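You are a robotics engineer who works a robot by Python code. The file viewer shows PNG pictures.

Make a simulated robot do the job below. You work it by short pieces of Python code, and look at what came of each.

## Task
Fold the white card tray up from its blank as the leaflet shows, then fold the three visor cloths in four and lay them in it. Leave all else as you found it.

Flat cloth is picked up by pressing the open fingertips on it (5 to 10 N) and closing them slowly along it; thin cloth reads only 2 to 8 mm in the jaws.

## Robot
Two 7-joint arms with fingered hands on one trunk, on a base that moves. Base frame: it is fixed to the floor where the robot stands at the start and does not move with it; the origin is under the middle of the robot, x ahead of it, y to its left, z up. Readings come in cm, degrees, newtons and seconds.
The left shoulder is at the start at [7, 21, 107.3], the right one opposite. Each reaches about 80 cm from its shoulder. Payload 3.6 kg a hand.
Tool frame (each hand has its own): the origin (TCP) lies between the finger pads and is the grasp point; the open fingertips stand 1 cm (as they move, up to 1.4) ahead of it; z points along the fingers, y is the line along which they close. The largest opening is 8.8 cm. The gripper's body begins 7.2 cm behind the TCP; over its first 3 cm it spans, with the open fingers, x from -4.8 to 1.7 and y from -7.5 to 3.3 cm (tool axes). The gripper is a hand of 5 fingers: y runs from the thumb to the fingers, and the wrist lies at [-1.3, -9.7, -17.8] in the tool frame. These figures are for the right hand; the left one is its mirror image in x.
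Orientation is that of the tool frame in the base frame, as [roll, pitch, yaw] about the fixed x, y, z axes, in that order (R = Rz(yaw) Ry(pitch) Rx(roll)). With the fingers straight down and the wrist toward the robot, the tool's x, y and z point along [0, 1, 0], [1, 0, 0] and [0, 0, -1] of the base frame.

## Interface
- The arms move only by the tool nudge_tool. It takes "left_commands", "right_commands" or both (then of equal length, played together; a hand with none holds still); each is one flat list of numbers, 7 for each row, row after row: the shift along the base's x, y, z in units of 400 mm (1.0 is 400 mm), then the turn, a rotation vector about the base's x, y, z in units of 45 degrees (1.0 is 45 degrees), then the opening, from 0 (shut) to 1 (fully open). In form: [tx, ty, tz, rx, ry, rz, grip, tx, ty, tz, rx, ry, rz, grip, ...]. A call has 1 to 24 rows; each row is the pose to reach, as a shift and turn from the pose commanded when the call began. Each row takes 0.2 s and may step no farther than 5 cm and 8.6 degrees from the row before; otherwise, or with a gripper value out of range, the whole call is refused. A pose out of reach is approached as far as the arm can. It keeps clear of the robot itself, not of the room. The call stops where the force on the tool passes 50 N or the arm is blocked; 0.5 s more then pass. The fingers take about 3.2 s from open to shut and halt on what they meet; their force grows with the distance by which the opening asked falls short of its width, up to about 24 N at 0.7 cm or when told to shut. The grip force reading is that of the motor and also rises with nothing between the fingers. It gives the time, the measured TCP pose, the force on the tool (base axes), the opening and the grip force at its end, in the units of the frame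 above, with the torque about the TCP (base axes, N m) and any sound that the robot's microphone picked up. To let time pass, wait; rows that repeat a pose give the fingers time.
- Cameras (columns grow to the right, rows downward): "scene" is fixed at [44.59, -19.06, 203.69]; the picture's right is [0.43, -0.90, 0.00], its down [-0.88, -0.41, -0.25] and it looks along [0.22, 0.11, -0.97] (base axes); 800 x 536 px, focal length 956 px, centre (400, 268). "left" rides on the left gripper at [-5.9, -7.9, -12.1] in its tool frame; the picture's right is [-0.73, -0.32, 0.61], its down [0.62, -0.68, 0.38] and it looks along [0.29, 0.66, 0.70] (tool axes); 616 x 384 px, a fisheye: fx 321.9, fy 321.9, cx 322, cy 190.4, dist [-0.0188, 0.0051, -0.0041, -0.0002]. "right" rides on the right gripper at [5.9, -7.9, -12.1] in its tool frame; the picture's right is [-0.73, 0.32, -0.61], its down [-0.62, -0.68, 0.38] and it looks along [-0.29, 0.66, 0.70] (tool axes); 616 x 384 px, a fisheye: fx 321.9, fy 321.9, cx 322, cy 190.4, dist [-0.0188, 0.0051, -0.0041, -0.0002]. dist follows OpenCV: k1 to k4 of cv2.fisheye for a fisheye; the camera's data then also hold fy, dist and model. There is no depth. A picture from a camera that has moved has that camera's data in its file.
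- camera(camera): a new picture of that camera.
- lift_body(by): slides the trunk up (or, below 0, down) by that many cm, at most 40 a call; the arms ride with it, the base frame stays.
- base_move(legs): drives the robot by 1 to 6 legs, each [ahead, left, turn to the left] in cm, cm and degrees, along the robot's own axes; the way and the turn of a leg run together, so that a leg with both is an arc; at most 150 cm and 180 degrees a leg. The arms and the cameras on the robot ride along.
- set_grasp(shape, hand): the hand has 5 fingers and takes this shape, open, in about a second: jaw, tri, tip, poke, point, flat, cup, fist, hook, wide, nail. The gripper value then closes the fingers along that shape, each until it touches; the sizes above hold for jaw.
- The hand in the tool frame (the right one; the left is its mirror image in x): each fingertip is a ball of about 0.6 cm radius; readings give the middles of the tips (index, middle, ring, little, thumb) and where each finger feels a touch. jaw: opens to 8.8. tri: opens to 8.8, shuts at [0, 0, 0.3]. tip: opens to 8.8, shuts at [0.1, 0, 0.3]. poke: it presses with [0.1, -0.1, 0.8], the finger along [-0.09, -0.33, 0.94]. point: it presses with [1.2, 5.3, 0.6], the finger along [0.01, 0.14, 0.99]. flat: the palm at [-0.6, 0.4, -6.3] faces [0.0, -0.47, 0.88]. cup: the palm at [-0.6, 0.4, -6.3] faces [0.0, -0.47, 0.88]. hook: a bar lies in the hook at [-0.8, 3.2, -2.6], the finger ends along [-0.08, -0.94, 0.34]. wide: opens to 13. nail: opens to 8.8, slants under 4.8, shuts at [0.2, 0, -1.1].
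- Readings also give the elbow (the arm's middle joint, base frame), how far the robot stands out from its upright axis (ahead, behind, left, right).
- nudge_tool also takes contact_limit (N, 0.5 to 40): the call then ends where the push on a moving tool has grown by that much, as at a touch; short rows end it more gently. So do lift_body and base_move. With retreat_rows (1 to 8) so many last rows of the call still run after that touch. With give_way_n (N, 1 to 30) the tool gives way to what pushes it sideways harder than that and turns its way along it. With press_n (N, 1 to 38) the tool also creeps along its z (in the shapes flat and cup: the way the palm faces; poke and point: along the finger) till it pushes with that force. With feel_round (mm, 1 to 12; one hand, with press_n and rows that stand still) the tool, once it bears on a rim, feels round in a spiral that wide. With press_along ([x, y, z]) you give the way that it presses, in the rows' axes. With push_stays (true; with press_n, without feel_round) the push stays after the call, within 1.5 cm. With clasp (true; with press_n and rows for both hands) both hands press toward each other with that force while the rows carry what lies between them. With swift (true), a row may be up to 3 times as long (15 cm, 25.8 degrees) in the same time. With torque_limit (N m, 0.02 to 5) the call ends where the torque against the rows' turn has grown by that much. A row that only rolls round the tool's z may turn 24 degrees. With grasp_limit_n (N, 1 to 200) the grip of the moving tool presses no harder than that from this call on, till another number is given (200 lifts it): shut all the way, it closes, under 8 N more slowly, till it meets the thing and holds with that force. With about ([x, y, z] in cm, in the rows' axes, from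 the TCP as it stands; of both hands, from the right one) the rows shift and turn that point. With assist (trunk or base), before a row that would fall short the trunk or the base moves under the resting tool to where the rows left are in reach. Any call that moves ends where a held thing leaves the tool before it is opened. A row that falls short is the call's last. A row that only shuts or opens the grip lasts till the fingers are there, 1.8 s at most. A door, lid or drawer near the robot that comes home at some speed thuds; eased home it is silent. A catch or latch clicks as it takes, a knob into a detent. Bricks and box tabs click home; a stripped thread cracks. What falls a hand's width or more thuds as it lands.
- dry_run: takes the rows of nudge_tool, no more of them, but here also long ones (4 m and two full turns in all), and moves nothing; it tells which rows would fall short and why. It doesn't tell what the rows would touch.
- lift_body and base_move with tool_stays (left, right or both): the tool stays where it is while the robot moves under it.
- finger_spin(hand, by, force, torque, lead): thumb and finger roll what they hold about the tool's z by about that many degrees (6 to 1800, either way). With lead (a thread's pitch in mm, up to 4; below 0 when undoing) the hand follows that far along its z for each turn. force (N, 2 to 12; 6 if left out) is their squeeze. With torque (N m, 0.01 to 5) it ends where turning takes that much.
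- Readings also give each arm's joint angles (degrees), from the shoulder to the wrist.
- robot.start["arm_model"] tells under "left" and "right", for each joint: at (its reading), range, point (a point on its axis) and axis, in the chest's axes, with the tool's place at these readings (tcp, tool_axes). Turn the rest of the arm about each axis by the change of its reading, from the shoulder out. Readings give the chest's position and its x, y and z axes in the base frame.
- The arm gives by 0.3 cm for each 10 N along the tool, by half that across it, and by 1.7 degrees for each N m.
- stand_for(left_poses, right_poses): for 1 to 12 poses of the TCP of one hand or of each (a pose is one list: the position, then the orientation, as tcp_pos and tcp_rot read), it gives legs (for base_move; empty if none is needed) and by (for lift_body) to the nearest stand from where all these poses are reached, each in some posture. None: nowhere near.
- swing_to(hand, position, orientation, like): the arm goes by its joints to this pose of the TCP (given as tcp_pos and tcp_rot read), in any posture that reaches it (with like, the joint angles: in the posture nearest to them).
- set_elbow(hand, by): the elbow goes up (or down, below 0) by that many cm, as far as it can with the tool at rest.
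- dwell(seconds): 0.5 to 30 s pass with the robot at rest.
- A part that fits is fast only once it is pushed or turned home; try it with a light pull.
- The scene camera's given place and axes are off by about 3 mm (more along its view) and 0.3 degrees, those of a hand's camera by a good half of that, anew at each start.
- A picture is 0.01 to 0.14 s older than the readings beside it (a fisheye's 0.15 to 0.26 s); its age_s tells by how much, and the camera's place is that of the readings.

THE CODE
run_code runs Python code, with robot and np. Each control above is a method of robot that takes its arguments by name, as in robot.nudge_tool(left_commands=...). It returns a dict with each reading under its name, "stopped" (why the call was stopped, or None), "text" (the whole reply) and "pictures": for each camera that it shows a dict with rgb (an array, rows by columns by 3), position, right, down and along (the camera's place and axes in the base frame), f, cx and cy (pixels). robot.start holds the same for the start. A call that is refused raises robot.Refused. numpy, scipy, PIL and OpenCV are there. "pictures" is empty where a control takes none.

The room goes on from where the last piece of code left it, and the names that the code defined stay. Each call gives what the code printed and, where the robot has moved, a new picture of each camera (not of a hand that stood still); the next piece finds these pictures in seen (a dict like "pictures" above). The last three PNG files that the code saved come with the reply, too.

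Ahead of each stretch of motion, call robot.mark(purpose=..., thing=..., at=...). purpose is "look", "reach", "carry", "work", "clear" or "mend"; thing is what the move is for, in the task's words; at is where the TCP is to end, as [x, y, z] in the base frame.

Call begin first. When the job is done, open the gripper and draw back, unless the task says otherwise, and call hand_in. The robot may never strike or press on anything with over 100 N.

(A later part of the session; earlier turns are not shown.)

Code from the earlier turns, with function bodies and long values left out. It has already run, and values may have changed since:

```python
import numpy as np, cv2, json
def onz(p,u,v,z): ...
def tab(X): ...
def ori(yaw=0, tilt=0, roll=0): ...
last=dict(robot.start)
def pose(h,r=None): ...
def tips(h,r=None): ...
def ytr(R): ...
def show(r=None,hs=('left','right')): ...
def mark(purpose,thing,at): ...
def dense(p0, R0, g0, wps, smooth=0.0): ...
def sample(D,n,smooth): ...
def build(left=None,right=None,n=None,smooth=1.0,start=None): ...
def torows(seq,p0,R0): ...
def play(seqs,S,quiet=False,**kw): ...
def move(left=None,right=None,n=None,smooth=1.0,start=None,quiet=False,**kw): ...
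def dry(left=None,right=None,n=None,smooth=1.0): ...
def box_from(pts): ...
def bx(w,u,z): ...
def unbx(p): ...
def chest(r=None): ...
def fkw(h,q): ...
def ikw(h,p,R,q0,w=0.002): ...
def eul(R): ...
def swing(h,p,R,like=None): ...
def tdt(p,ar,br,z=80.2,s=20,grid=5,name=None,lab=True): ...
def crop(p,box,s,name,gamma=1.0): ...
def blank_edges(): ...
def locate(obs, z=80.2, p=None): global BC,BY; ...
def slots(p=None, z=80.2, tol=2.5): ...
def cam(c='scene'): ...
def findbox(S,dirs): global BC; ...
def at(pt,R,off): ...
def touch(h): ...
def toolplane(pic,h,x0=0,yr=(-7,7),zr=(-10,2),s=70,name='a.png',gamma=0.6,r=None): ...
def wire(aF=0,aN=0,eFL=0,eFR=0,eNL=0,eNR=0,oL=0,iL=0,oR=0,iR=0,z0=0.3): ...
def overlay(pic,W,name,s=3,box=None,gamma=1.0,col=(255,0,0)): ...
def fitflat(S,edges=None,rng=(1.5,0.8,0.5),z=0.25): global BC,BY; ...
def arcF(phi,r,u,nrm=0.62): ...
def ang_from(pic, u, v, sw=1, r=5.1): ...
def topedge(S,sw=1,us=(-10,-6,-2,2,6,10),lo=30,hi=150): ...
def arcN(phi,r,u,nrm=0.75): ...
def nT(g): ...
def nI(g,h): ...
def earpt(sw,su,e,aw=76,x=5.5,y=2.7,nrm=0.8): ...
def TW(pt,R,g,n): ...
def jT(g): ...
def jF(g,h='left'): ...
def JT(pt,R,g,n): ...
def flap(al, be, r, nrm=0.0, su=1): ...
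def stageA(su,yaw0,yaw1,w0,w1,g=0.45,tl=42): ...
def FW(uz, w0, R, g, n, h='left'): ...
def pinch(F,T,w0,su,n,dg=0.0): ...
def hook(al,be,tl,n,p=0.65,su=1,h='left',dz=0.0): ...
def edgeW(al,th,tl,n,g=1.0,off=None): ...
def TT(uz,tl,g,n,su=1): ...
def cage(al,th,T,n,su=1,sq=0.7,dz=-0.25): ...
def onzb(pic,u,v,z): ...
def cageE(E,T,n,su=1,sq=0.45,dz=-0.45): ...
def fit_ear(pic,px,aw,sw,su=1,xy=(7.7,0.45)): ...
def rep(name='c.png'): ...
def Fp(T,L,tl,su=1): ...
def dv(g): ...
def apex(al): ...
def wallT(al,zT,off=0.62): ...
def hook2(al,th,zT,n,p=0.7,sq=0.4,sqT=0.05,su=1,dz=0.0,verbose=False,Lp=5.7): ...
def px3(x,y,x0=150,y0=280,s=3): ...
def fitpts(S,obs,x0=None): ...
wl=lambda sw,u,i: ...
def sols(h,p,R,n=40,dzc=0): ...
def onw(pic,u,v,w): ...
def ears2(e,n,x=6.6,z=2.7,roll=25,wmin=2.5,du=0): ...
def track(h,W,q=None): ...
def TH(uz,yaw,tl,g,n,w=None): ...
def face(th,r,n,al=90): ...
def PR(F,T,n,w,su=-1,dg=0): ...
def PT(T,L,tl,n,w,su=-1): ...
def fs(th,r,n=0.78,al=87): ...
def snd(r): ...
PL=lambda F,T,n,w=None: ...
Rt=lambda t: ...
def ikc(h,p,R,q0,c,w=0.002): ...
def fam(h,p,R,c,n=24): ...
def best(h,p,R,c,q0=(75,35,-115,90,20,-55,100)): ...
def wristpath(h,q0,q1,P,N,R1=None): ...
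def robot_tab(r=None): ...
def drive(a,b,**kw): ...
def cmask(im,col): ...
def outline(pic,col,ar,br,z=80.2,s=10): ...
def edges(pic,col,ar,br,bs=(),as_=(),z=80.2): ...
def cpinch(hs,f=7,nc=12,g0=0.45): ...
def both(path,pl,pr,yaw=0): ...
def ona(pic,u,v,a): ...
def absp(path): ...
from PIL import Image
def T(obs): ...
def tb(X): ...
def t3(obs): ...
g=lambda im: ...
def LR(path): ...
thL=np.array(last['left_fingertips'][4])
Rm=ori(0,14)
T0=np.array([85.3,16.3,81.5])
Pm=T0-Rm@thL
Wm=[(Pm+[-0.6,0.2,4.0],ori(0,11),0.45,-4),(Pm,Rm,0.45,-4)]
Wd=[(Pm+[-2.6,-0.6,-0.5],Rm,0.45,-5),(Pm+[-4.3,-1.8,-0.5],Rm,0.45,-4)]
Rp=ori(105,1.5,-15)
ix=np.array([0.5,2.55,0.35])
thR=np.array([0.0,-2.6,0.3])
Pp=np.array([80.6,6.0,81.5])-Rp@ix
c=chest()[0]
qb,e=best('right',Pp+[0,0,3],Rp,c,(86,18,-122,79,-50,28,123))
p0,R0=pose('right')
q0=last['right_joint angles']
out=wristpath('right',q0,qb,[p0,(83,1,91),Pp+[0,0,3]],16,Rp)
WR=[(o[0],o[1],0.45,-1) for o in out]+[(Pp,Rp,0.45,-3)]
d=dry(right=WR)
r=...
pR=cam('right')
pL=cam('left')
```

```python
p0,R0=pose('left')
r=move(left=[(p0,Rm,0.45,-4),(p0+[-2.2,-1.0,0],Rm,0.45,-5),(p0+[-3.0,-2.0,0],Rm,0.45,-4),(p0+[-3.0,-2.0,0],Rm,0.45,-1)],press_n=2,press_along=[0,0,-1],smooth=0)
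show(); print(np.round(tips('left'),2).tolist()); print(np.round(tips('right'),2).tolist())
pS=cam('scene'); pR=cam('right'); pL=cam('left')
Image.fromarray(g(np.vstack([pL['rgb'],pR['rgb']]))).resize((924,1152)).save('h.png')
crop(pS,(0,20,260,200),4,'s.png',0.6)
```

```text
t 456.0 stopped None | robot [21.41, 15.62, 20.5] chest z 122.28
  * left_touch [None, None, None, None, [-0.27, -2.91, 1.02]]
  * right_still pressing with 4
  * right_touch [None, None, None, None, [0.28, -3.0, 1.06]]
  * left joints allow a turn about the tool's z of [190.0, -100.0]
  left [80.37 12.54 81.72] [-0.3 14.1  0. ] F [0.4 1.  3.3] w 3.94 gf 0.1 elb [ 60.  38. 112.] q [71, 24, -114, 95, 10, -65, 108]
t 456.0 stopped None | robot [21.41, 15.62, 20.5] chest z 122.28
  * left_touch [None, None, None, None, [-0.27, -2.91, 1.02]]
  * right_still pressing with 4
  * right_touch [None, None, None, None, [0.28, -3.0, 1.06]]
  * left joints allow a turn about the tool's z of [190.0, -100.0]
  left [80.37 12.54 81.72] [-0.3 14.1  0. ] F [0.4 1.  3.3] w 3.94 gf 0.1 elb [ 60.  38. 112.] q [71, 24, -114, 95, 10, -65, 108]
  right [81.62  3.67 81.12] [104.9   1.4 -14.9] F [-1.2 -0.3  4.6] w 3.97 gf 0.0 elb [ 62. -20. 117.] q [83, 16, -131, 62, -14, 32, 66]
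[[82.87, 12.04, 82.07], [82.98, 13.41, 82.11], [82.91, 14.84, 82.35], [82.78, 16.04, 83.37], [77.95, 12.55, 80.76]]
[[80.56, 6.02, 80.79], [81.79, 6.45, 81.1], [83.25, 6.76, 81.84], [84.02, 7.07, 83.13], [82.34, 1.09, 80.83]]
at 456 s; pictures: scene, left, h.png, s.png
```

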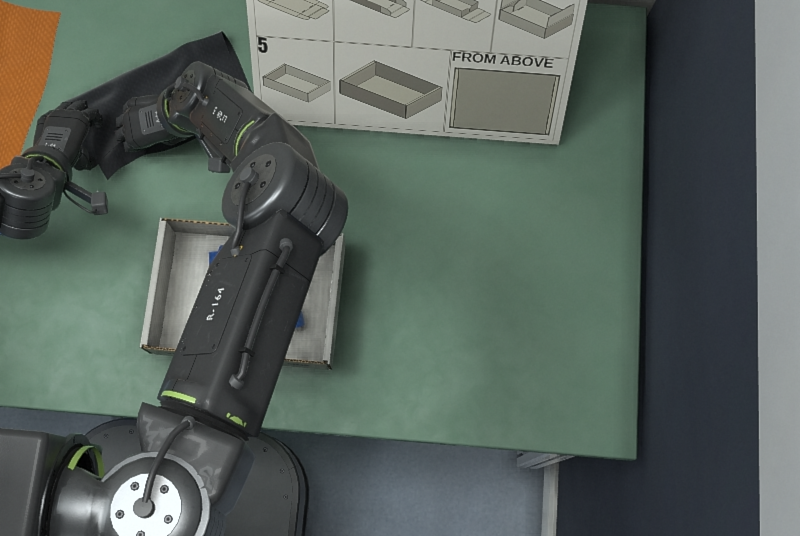

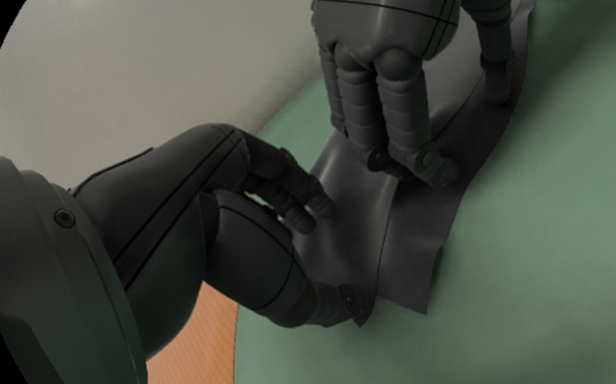

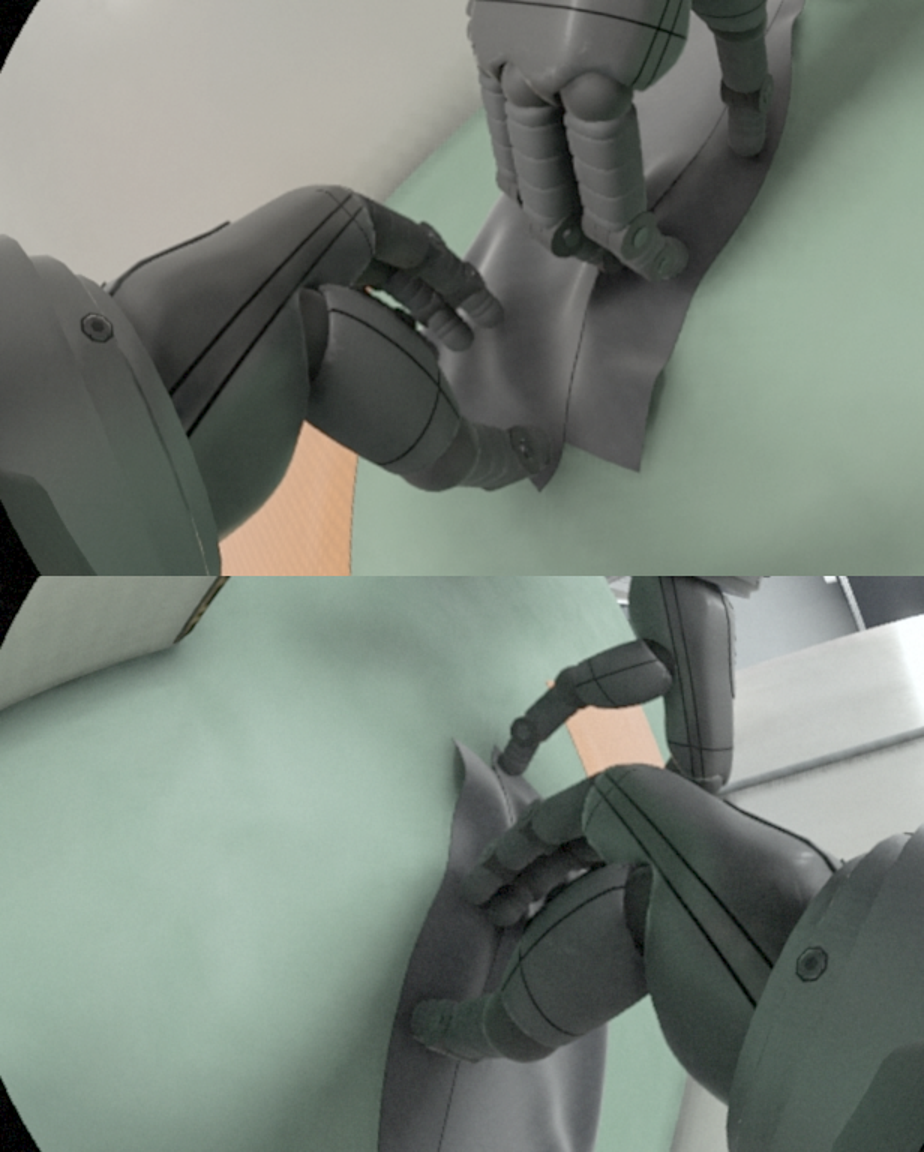

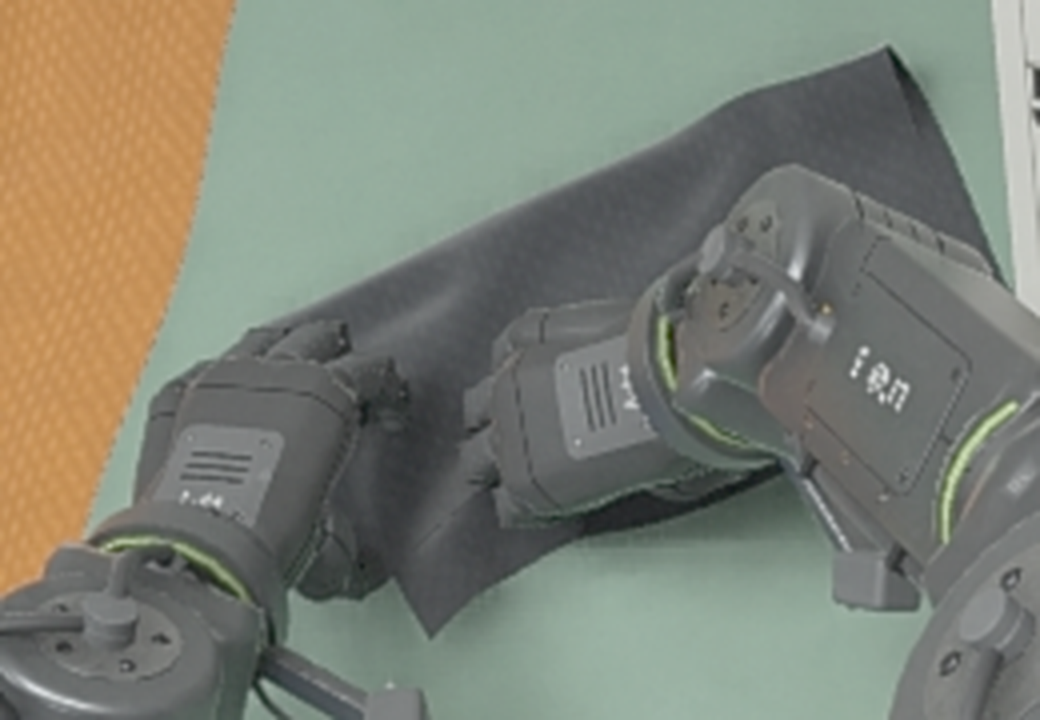

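```python
print(np.round(tab(onz(pL,360,327,80.3)),1),np.round(tab(onz(pL,427,314,80.3)),1),np.round(tab(onz(pS,108,179.5,80.3)),1))
a=tdt(pL,(70,102),(-12,24),s=22,grid=2); b=tdt(pS,(70,102),(-12,24),s=22,grid=2)
Image.fromarray(g(np.vstack([a,b]))).save('m.png')
```

```text
[76.8 13.1 80.3] [75.5 10.  80.3] [75.6  9.8 80.3]
at 456 s; pictures: m.png
```

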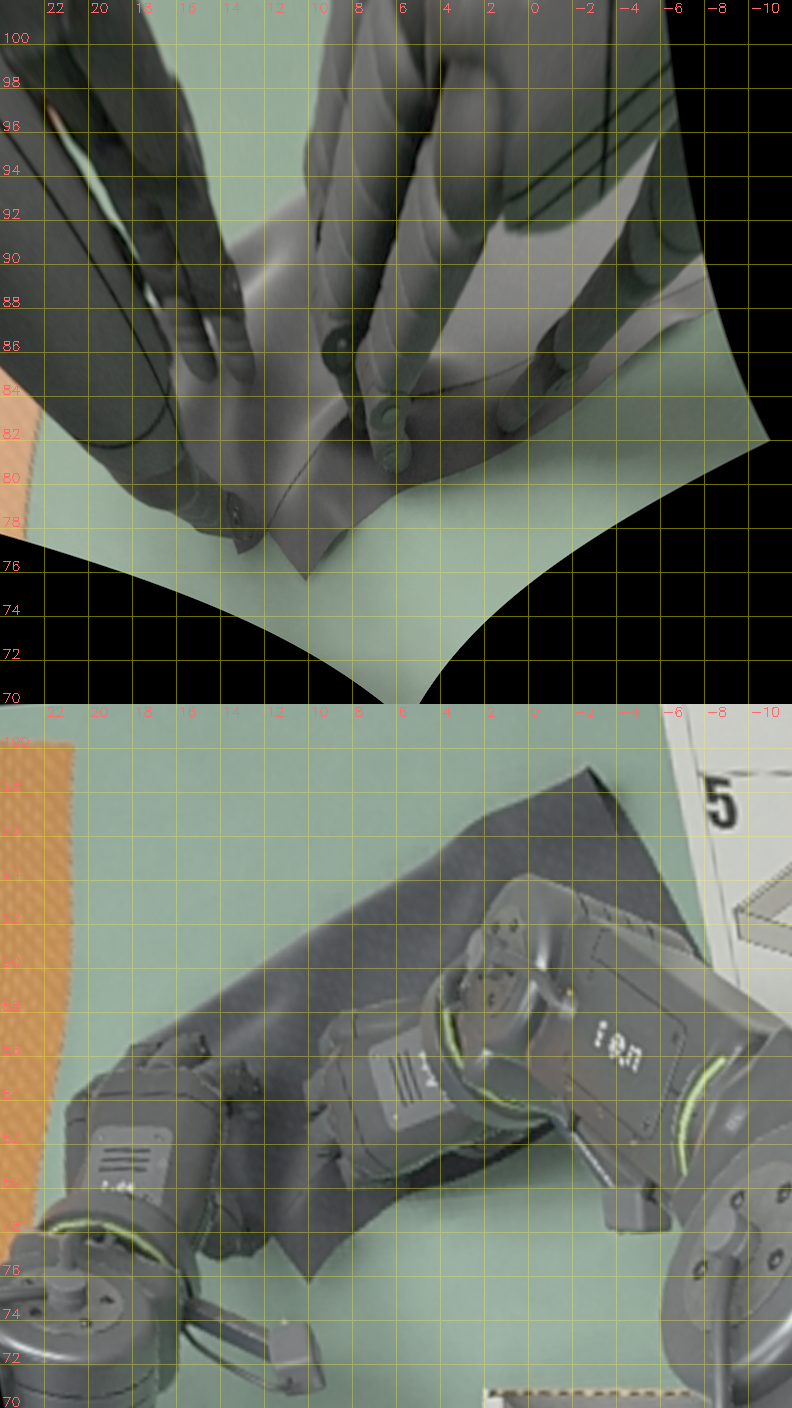

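```python
pl,_=pose('left'); pr,_=pose('right')
WL=[(pl,Rm,0.45,-1),(pl+[-0.6,2.5,0],Rm,0.45,-5),(pl+[-1.3,4.0,0],Rm,0.45,-6),(pl+[-1.3,4.0,0],Rm,0.45,-1)]
pe=np.array([74.9,6.5,pr[2]])
WR=[(pr,Rp,0.45,-1),(np.array([78.8,5.7,pr[2]]),ori(97,1.5,-15),0.45,-5),(pe,ori(87,1.5,-15),0.45,-6),(pe,ori(87,1.5,-15),0.45,-1)]
d=dry(left=WL,right=WR)
if d['text'].startswith('every'):
    mark('work','black visor cloth',pe)
    r=move(left=WL,right=WR,press_n=3,press_along=[0,0,-1],smooth=0)
    pS=cam('scene'); pR=cam('right'); pL=cam('left')
    a=tdt(pL,(68,98),(-12,24),s=22,grid=2); b=tdt(pS,(68,98),(-12,24),s=22,grid=2)
    Image.fromarray(g(np.vstack([a,b]))).save('m.png')
```

```text
13 rows: every row is in reach
left fingertips at the last pose, as now bent (base frame): [[70.8, 43.7, 81.9], [70.4, 45.0, 81.9], [69.9, 46.3, 82.2], [69.3, 47.4, 83.2], [66.0, 42.4, 80.6]]
right fingertips at the last pose, as now bent (base frame): [[66.7, 34.6, 80.7], [67.9, 35.1, 81.1], [69.3, 35.5, 81.7], [70.1, 35.8, 83.0], [68.7, 29.8, 80.8]]
t 459.2 stopped None | robot [21.41, 15.61, 20.5] chest z 122.28
  * right_touch [[0.79, 2.64, 0.92], None, None, None, None]
  * left joints allow a turn about the tool's z of [350.0, -80.0]
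  * right joints allow a turn about the tool's z of [90.0, -150.0]
  left [79.12 16.48 81.7 ] [ 0.2 14.  -0.1] F [ 0.4 -1.4  1.7] w 4.03 gf 0.0 elb [ 58.  42. 112.] q [71, 31, -115, 100, 7, -65, 108]
  right [74.92  6.44 81.17] [ 86.9   1.3 -15.1] F [-0.  -0.4  4. ] w 3.78 gf 0.1 elb [ 63. -21. 121.] q [91, 16, -140, 91, -8, -3, 80]
at 459 s; pictures: scene, right, left, m.png
```

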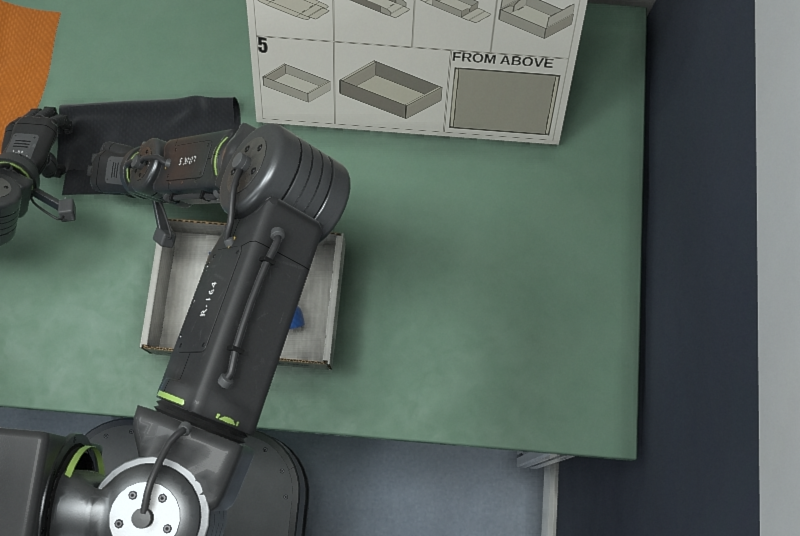

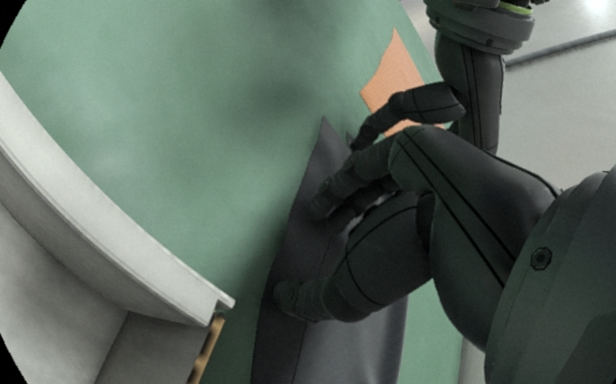

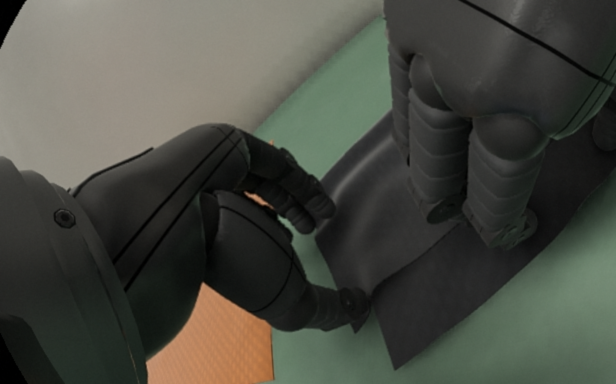

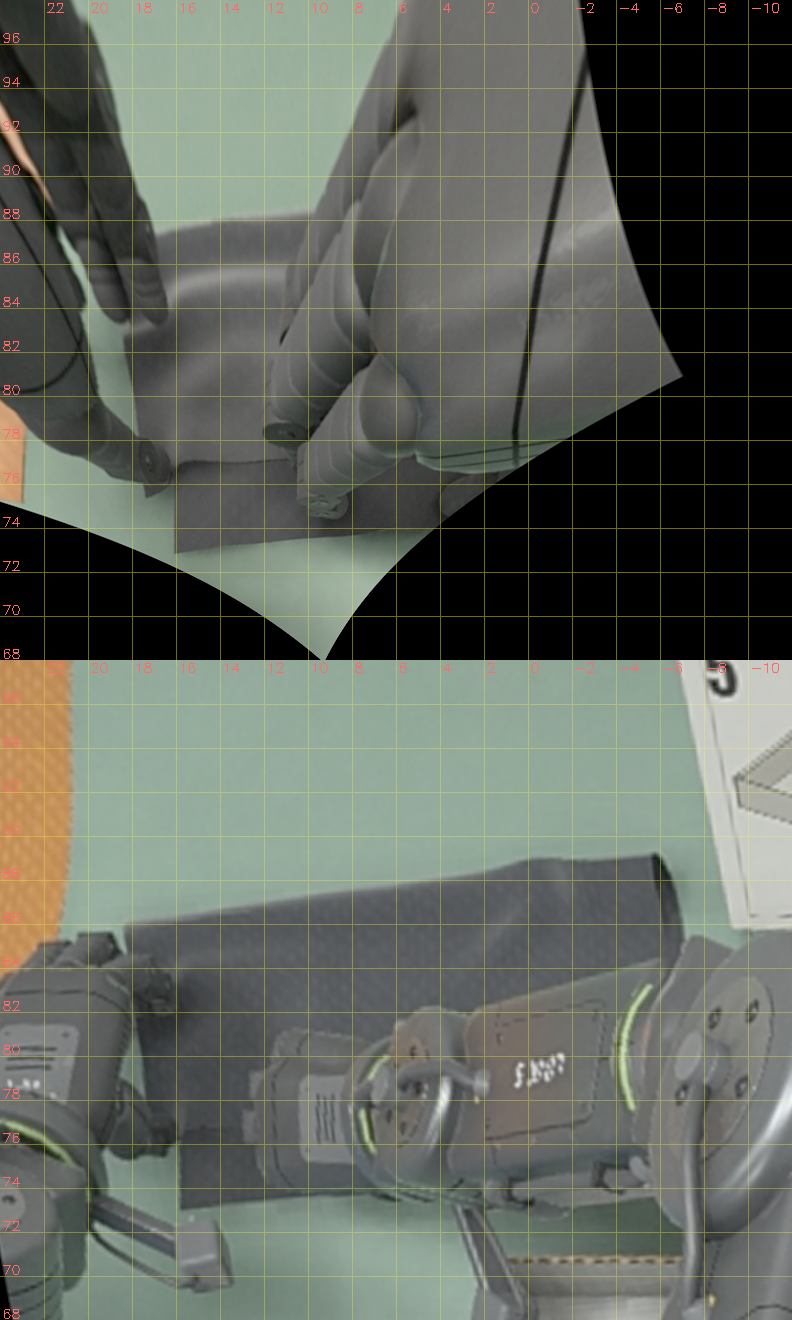

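```python
pl,_=pose('left'); pr,_=pose('right')
WL=[(pl+[0,0.3,4],ori(0,10),0.45,-3),(np.array([76,26,95]),ori(-10,-5),0.45,-5)]
WR=[(pr+[0.6,0,3.2],ori(88,1,-12),0.45,-3),(np.array([80.0,5.8,87.0]),ori(94,0,0),0.45,-5)]
d=dry(left=WL,right=WR)
if d['text'].startswith('every'):
    mark('reach','black visor cloth',(80.5,5.6,81.6))
    r=move(left=WL,right=WR)
    pS=cam('scene'); pR=cam('right'); pL=cam('left')
    a=tdt(pL,(68,94),(-12,24),s=22,grid=2); b=tdt(pS,(68,94),(-12,24),s=22,grid=2); c_=tdt(pR,(68,94),(-12,24),s=22,grid=2)
    Image.fromarray(g(np.vstack([a,b,c_]))).save('m.png')
```

```text
8 rows: every row is in reach
left fingertips at the last pose, as now bent (base frame): [[64.6, 51.1, 94.3], [64.4, 52.5, 94.3], [64.2, 53.8, 94.6], [64.1, 55.0, 95.6], [59.4, 50.7, 94.9]]
right fingertips at the last pose, as now bent (base frame): [[71.3, 35.6, 86.5], [72.5, 36.3, 86.6], [73.9, 36.9, 86.9], [75.0, 37.5, 87.9], [73.8, 31.1, 86.7]]
t 462.3 stopped None | robot [21.41, 15.61, 20.5] chest z 122.35
  * left joints allow a turn about the tool's z of [120.0, -110.0]
  * right joints allow a turn about the tool's z of [30.0, -40.0]
  left [76.05 26.07 94.86] [-10.3  -4.7  -0.2] F [-0.9 -0.1 -1.3] w 3.94 gf 0.0 elb [ 52.  52. 124.] q [98, 54, -116, 116, 53, -53, 68]
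  right [80.    5.79 86.84] [94.2  0.2  0.1] F [-0.5 -0.2  0.2] w 3.88 gf 0.0 elb [ 63. -18. 123.] q [95, 11, -139, 67, -8, 36, 88]
at 462 s; pictures: scene, right, left, m.png
```

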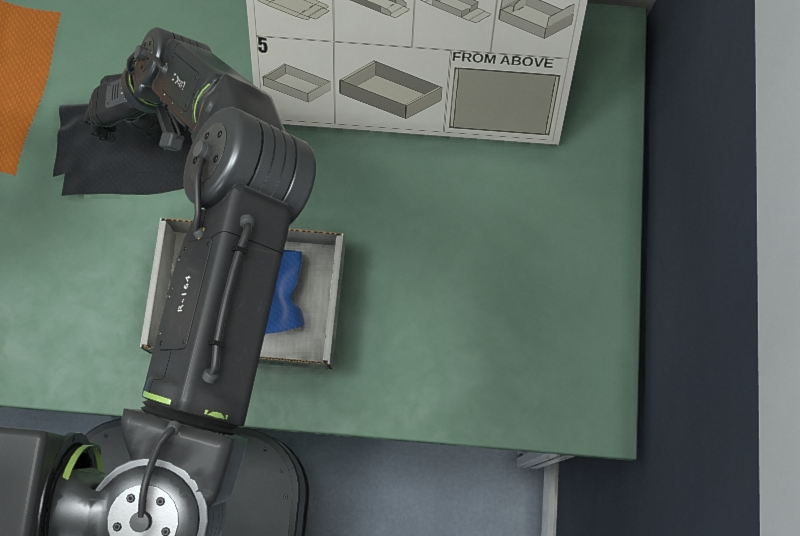

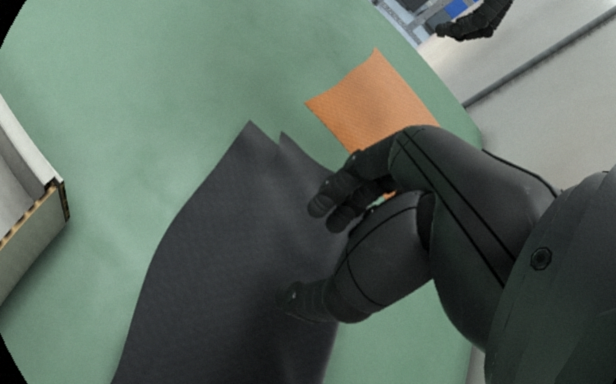

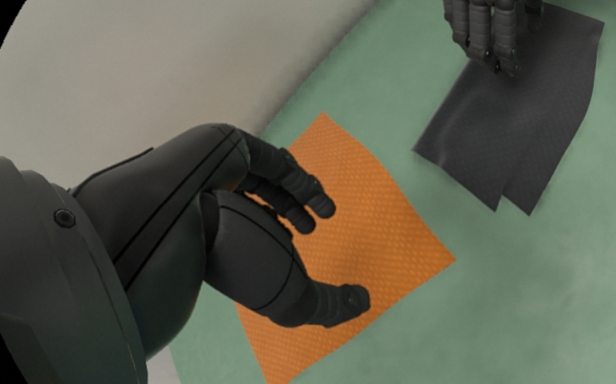

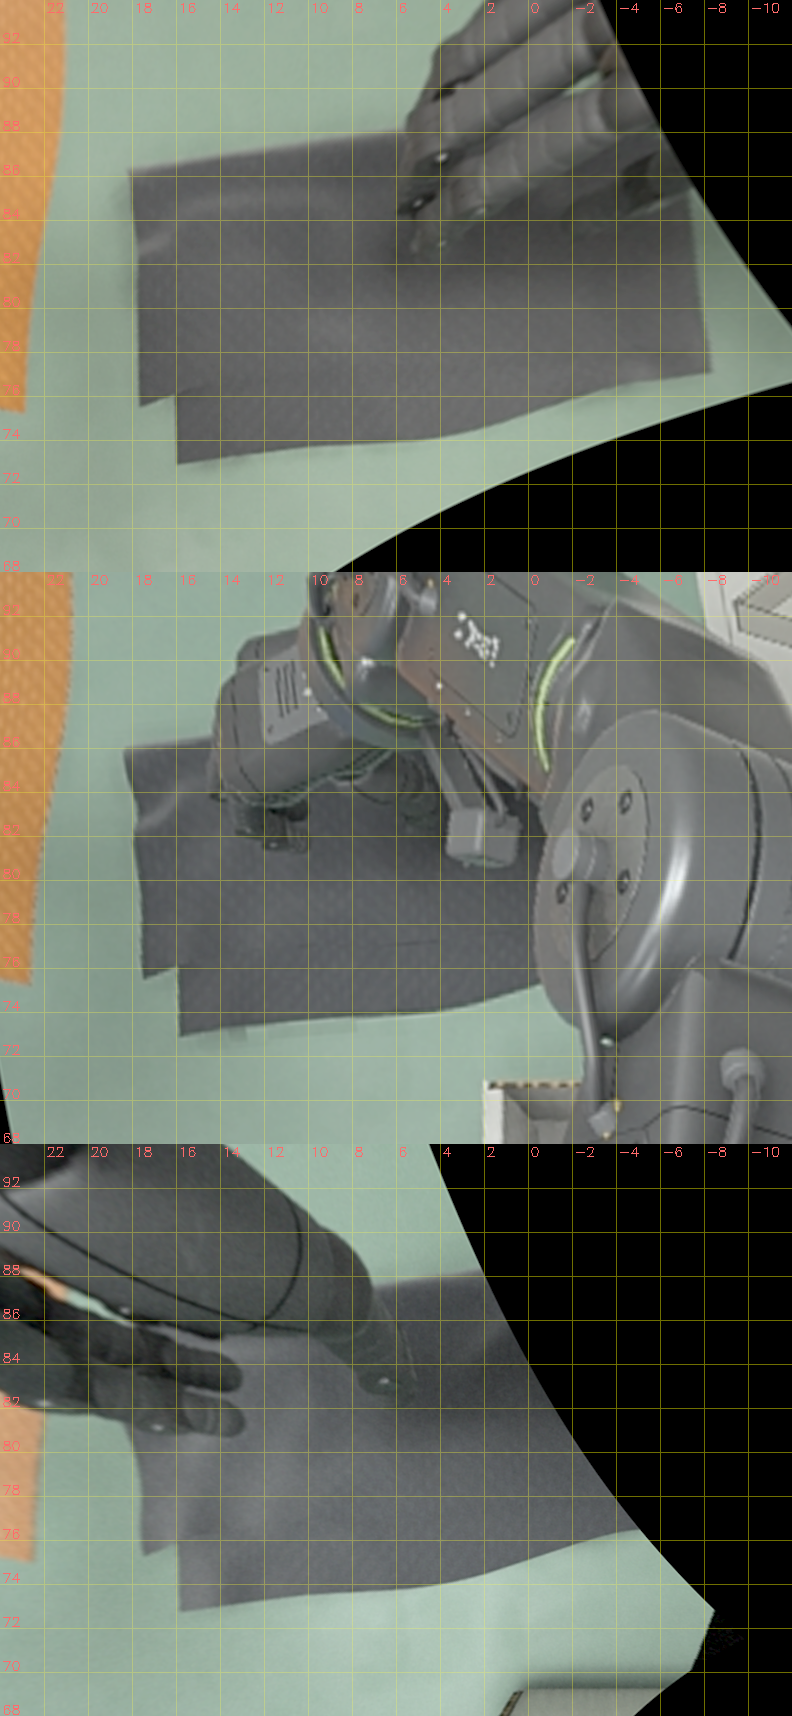

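```python
r=move(right=[(np.array([80.6,4.9,81.7]),ori(98,0),0.45,-4)])
mark('work','black visor cloth',(80.6,4.9,81.0))
r=cpinch(('right',),f=9)
pS=cam('scene'); pR=cam('right'); pL=cam('left')
crop(pL,(390,0,616,230),4,'l.png',0.5)
crop(pR,(130,100,430,384),3,'r.png',0.5)
```

```text
t 463.7 stopped None | robot [21.41, 15.61, 20.5] chest z 122.27
  * right joints allow a turn about the tool's z of [40.0, -20.0]
  right [80.57  4.84 81.7 ] [98.   0.1  0.2] F [-1.  -0.6  0.5] w 3.88 gf 0.1 elb [ 62. -18. 116.] q [81, 12, -125, 54, -26, 44, 90]
t 468.6 stopped None | robot [21.41, 15.62, 20.5] chest z 122.27
  * left_mean force [-0.92, -0.36, -0.98]
  * right_mean force [-0.53, -0.27, 7.38]
  * right joints allow a turn about the tool's z of [40.0, -20.0]
  right [80.66  4.96 80.96] [97.9  0.3  0.1] F [ 0.3 -0.2  7.8] w 0.5 gf 24.1 elb [ 62. -18. 115.] q [79, 11, -125, 51, -26, 45, 88]
  no touch
  right [[79.39, 5.37, 80.73], [81.39, 5.77, 80.85], [82.89, 5.76, 80.82], [83.96, 6.14, 81.96], [80.51, 5.16, 80.95]]
at 471 s; pictures: scene, right, l.png, r.png
```

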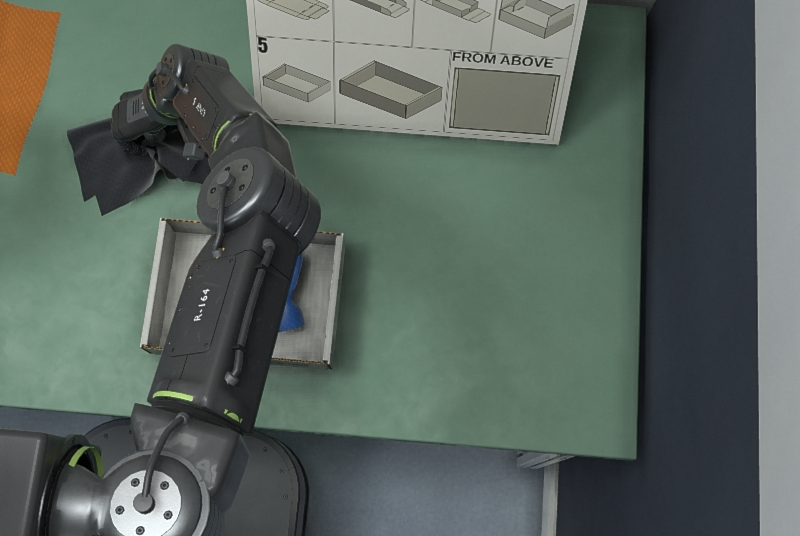

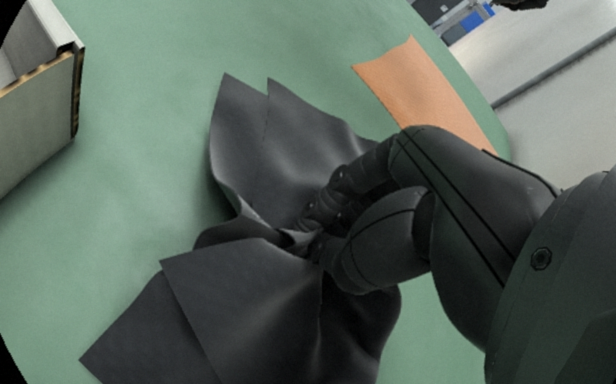

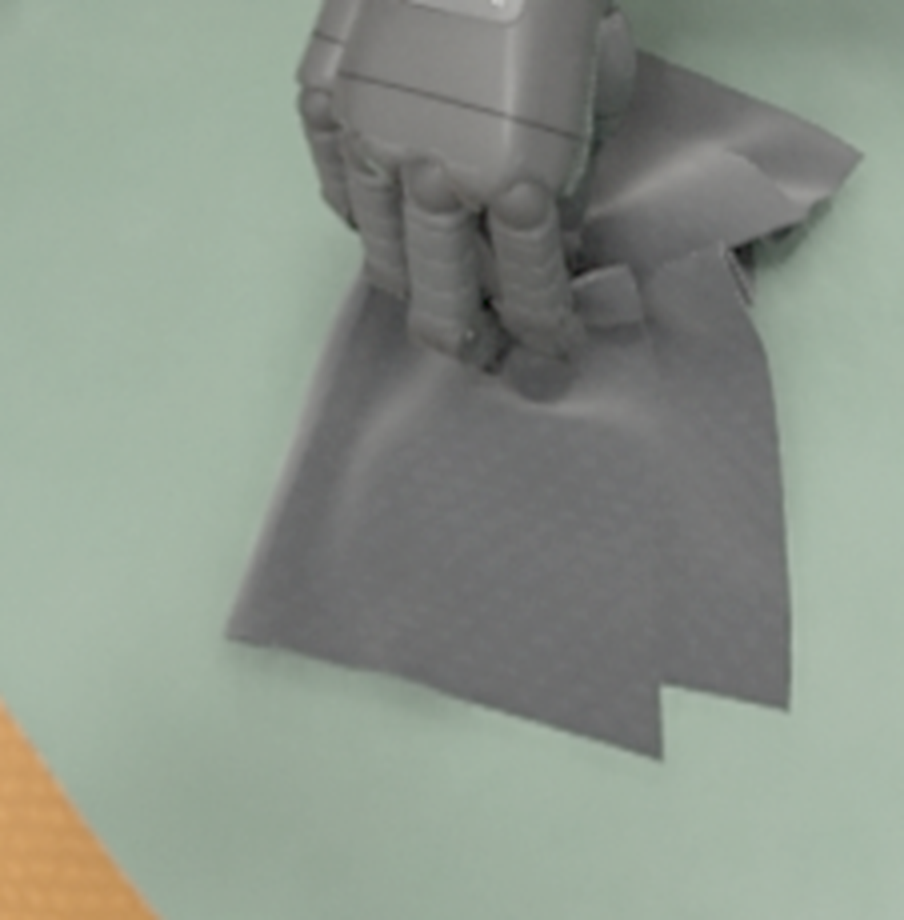

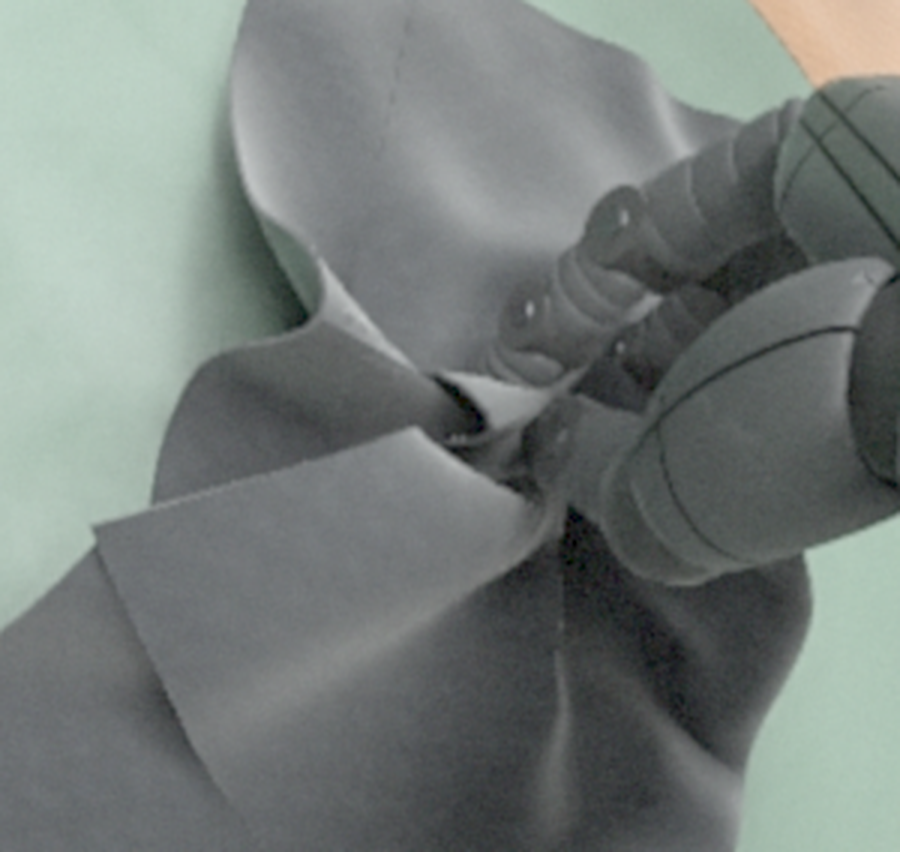

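```python
pS=cam('scene'); pR=cam('right'); pL=cam('left')
a=tdt(pL,(66,92),(-12,24),s=22,grid=2); b=tdt(pS,(66,92),(-12,24),s=22,grid=2); c_=tdt(pR,(66,92),(-12,24),s=22,grid=2)
Image.fromarray(g(np.vstack([a,b,c_]))).save('m.png')
for uv in [(160,261),(79,359),(224,73),(268,77)]: print(uv,[np.round(tab(onz(pR,*uv,z)),1).tolist() for z in (80.3,81.5,83)])
crop(pR,(50,50,430,384),3,'r.png',0.5)
crop(pL,(480,0,616,110),7,'l.png',0.5)
```

```text
(160, 261) [[75.8, -0.3, 80.3], [75.8, -0.6, 81.5], [75.8, -1.0, 83.0]]
(79, 359) [[75.8, -5.5, 80.3], [75.8, -5.3, 81.5], [75.8, -5.1, 83.0]]
(224, 73) [[70.6, 9.8, 80.3], [71.1, 8.5, 81.5], [71.7, 6.9, 83.0]]
(268, 77) [[72.2, 12.5, 80.3], [72.6, 11.0, 81.5], [73.0, 9.0, 83.0]]
at 471 s; pictures: m.png, r.png, l.png
```

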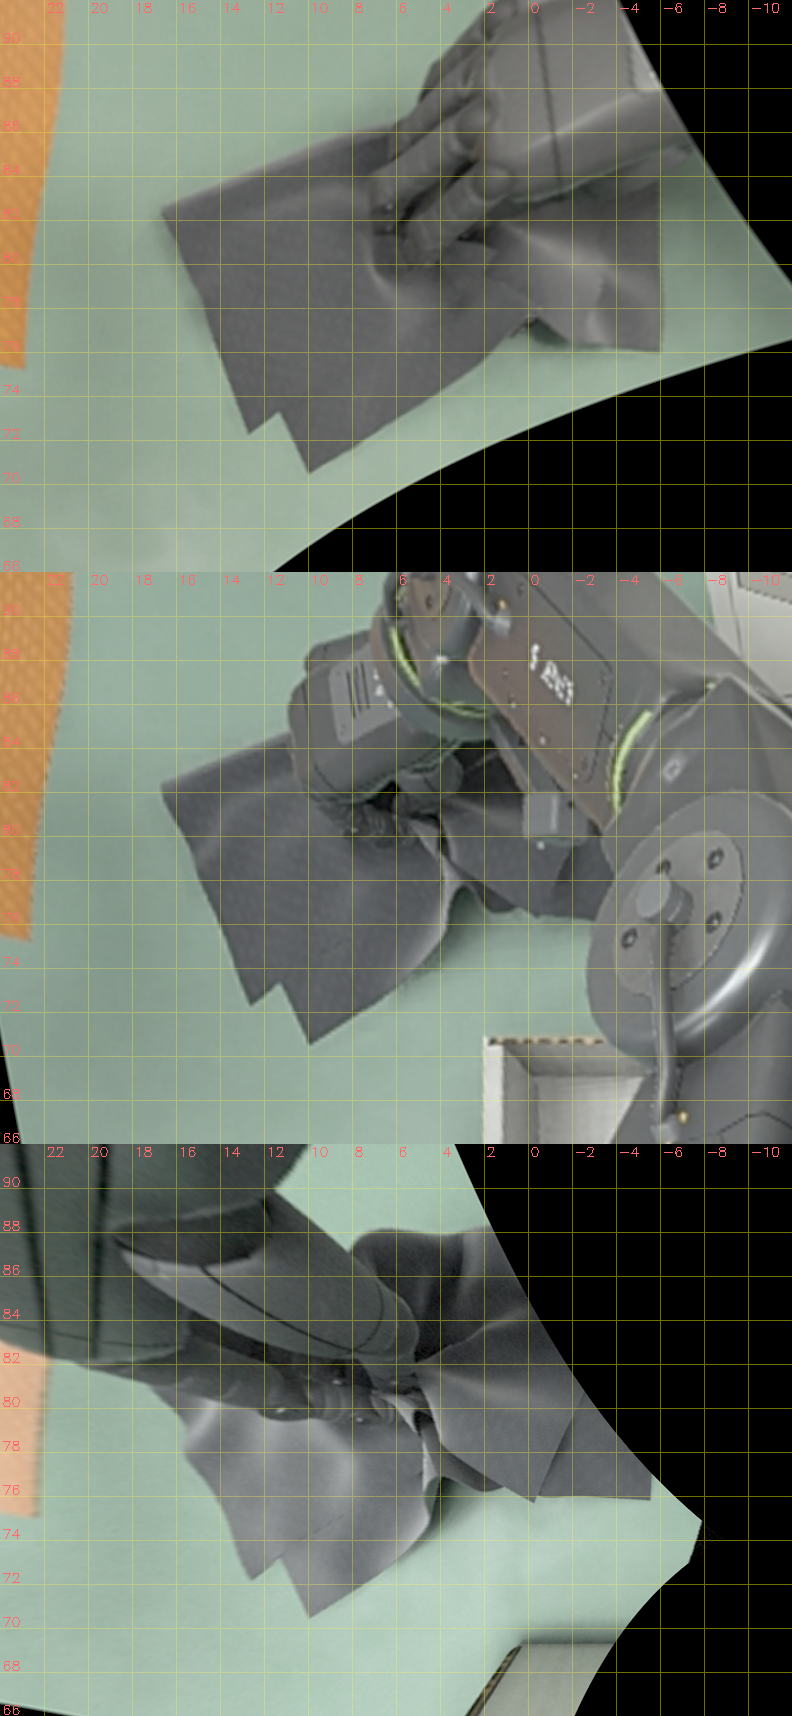

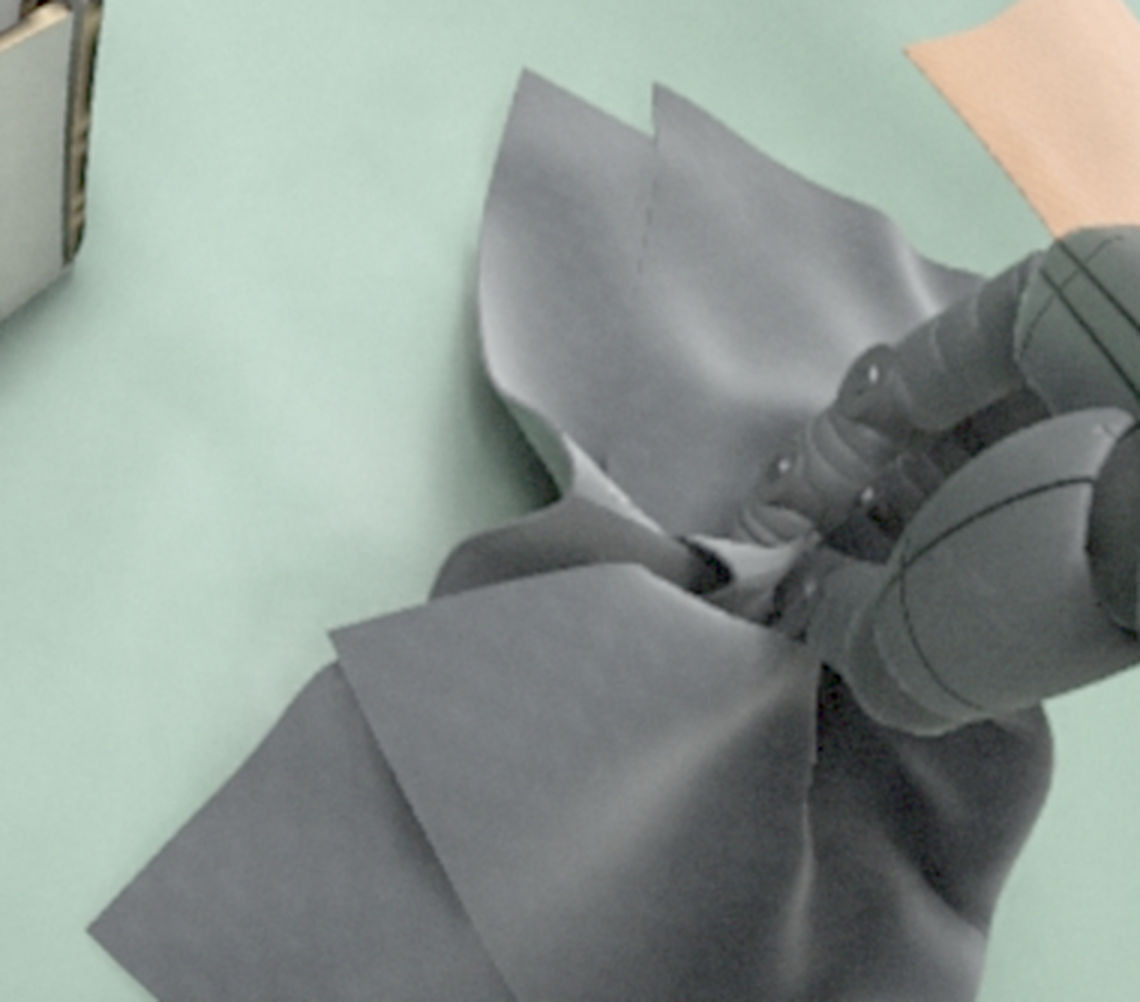

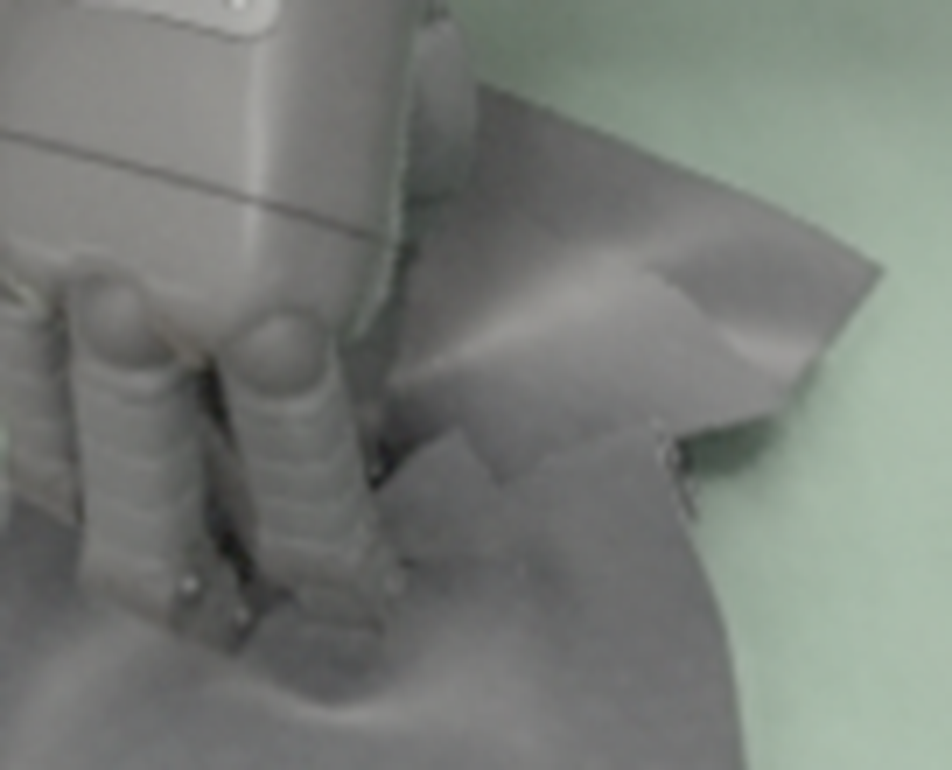

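```python
mark('work','black visor cloth',(79,5,95))
r=move(right=[(np.array([80.6,4.95,86.0]),ori(97,0),0.0,-6)])
pS=cam('scene'); pR=cam('right'); pL=cam('left')
crop(pL,(390,0,616,230),4,'l.png',0.5)
crop(pR,(100,100,430,384),3,'r.png',0.5)
```

```text
t 472.4 stopped None | robot [21.41, 15.61, 20.5] chest z 122.25
  * right joints allow a turn about the tool's z of [30.0, -30.0]
  right [80.49  4.82 85.62] [97.  -0.3  0. ] F [-0.4 -0.8 -0.2] w 0.34 gf 23.5 elb [ 63. -20. 119.] q [86, 16, -124, 62, -31, 43, 97]
at 473 s; pictures: scene, right, l.png, r.png
```

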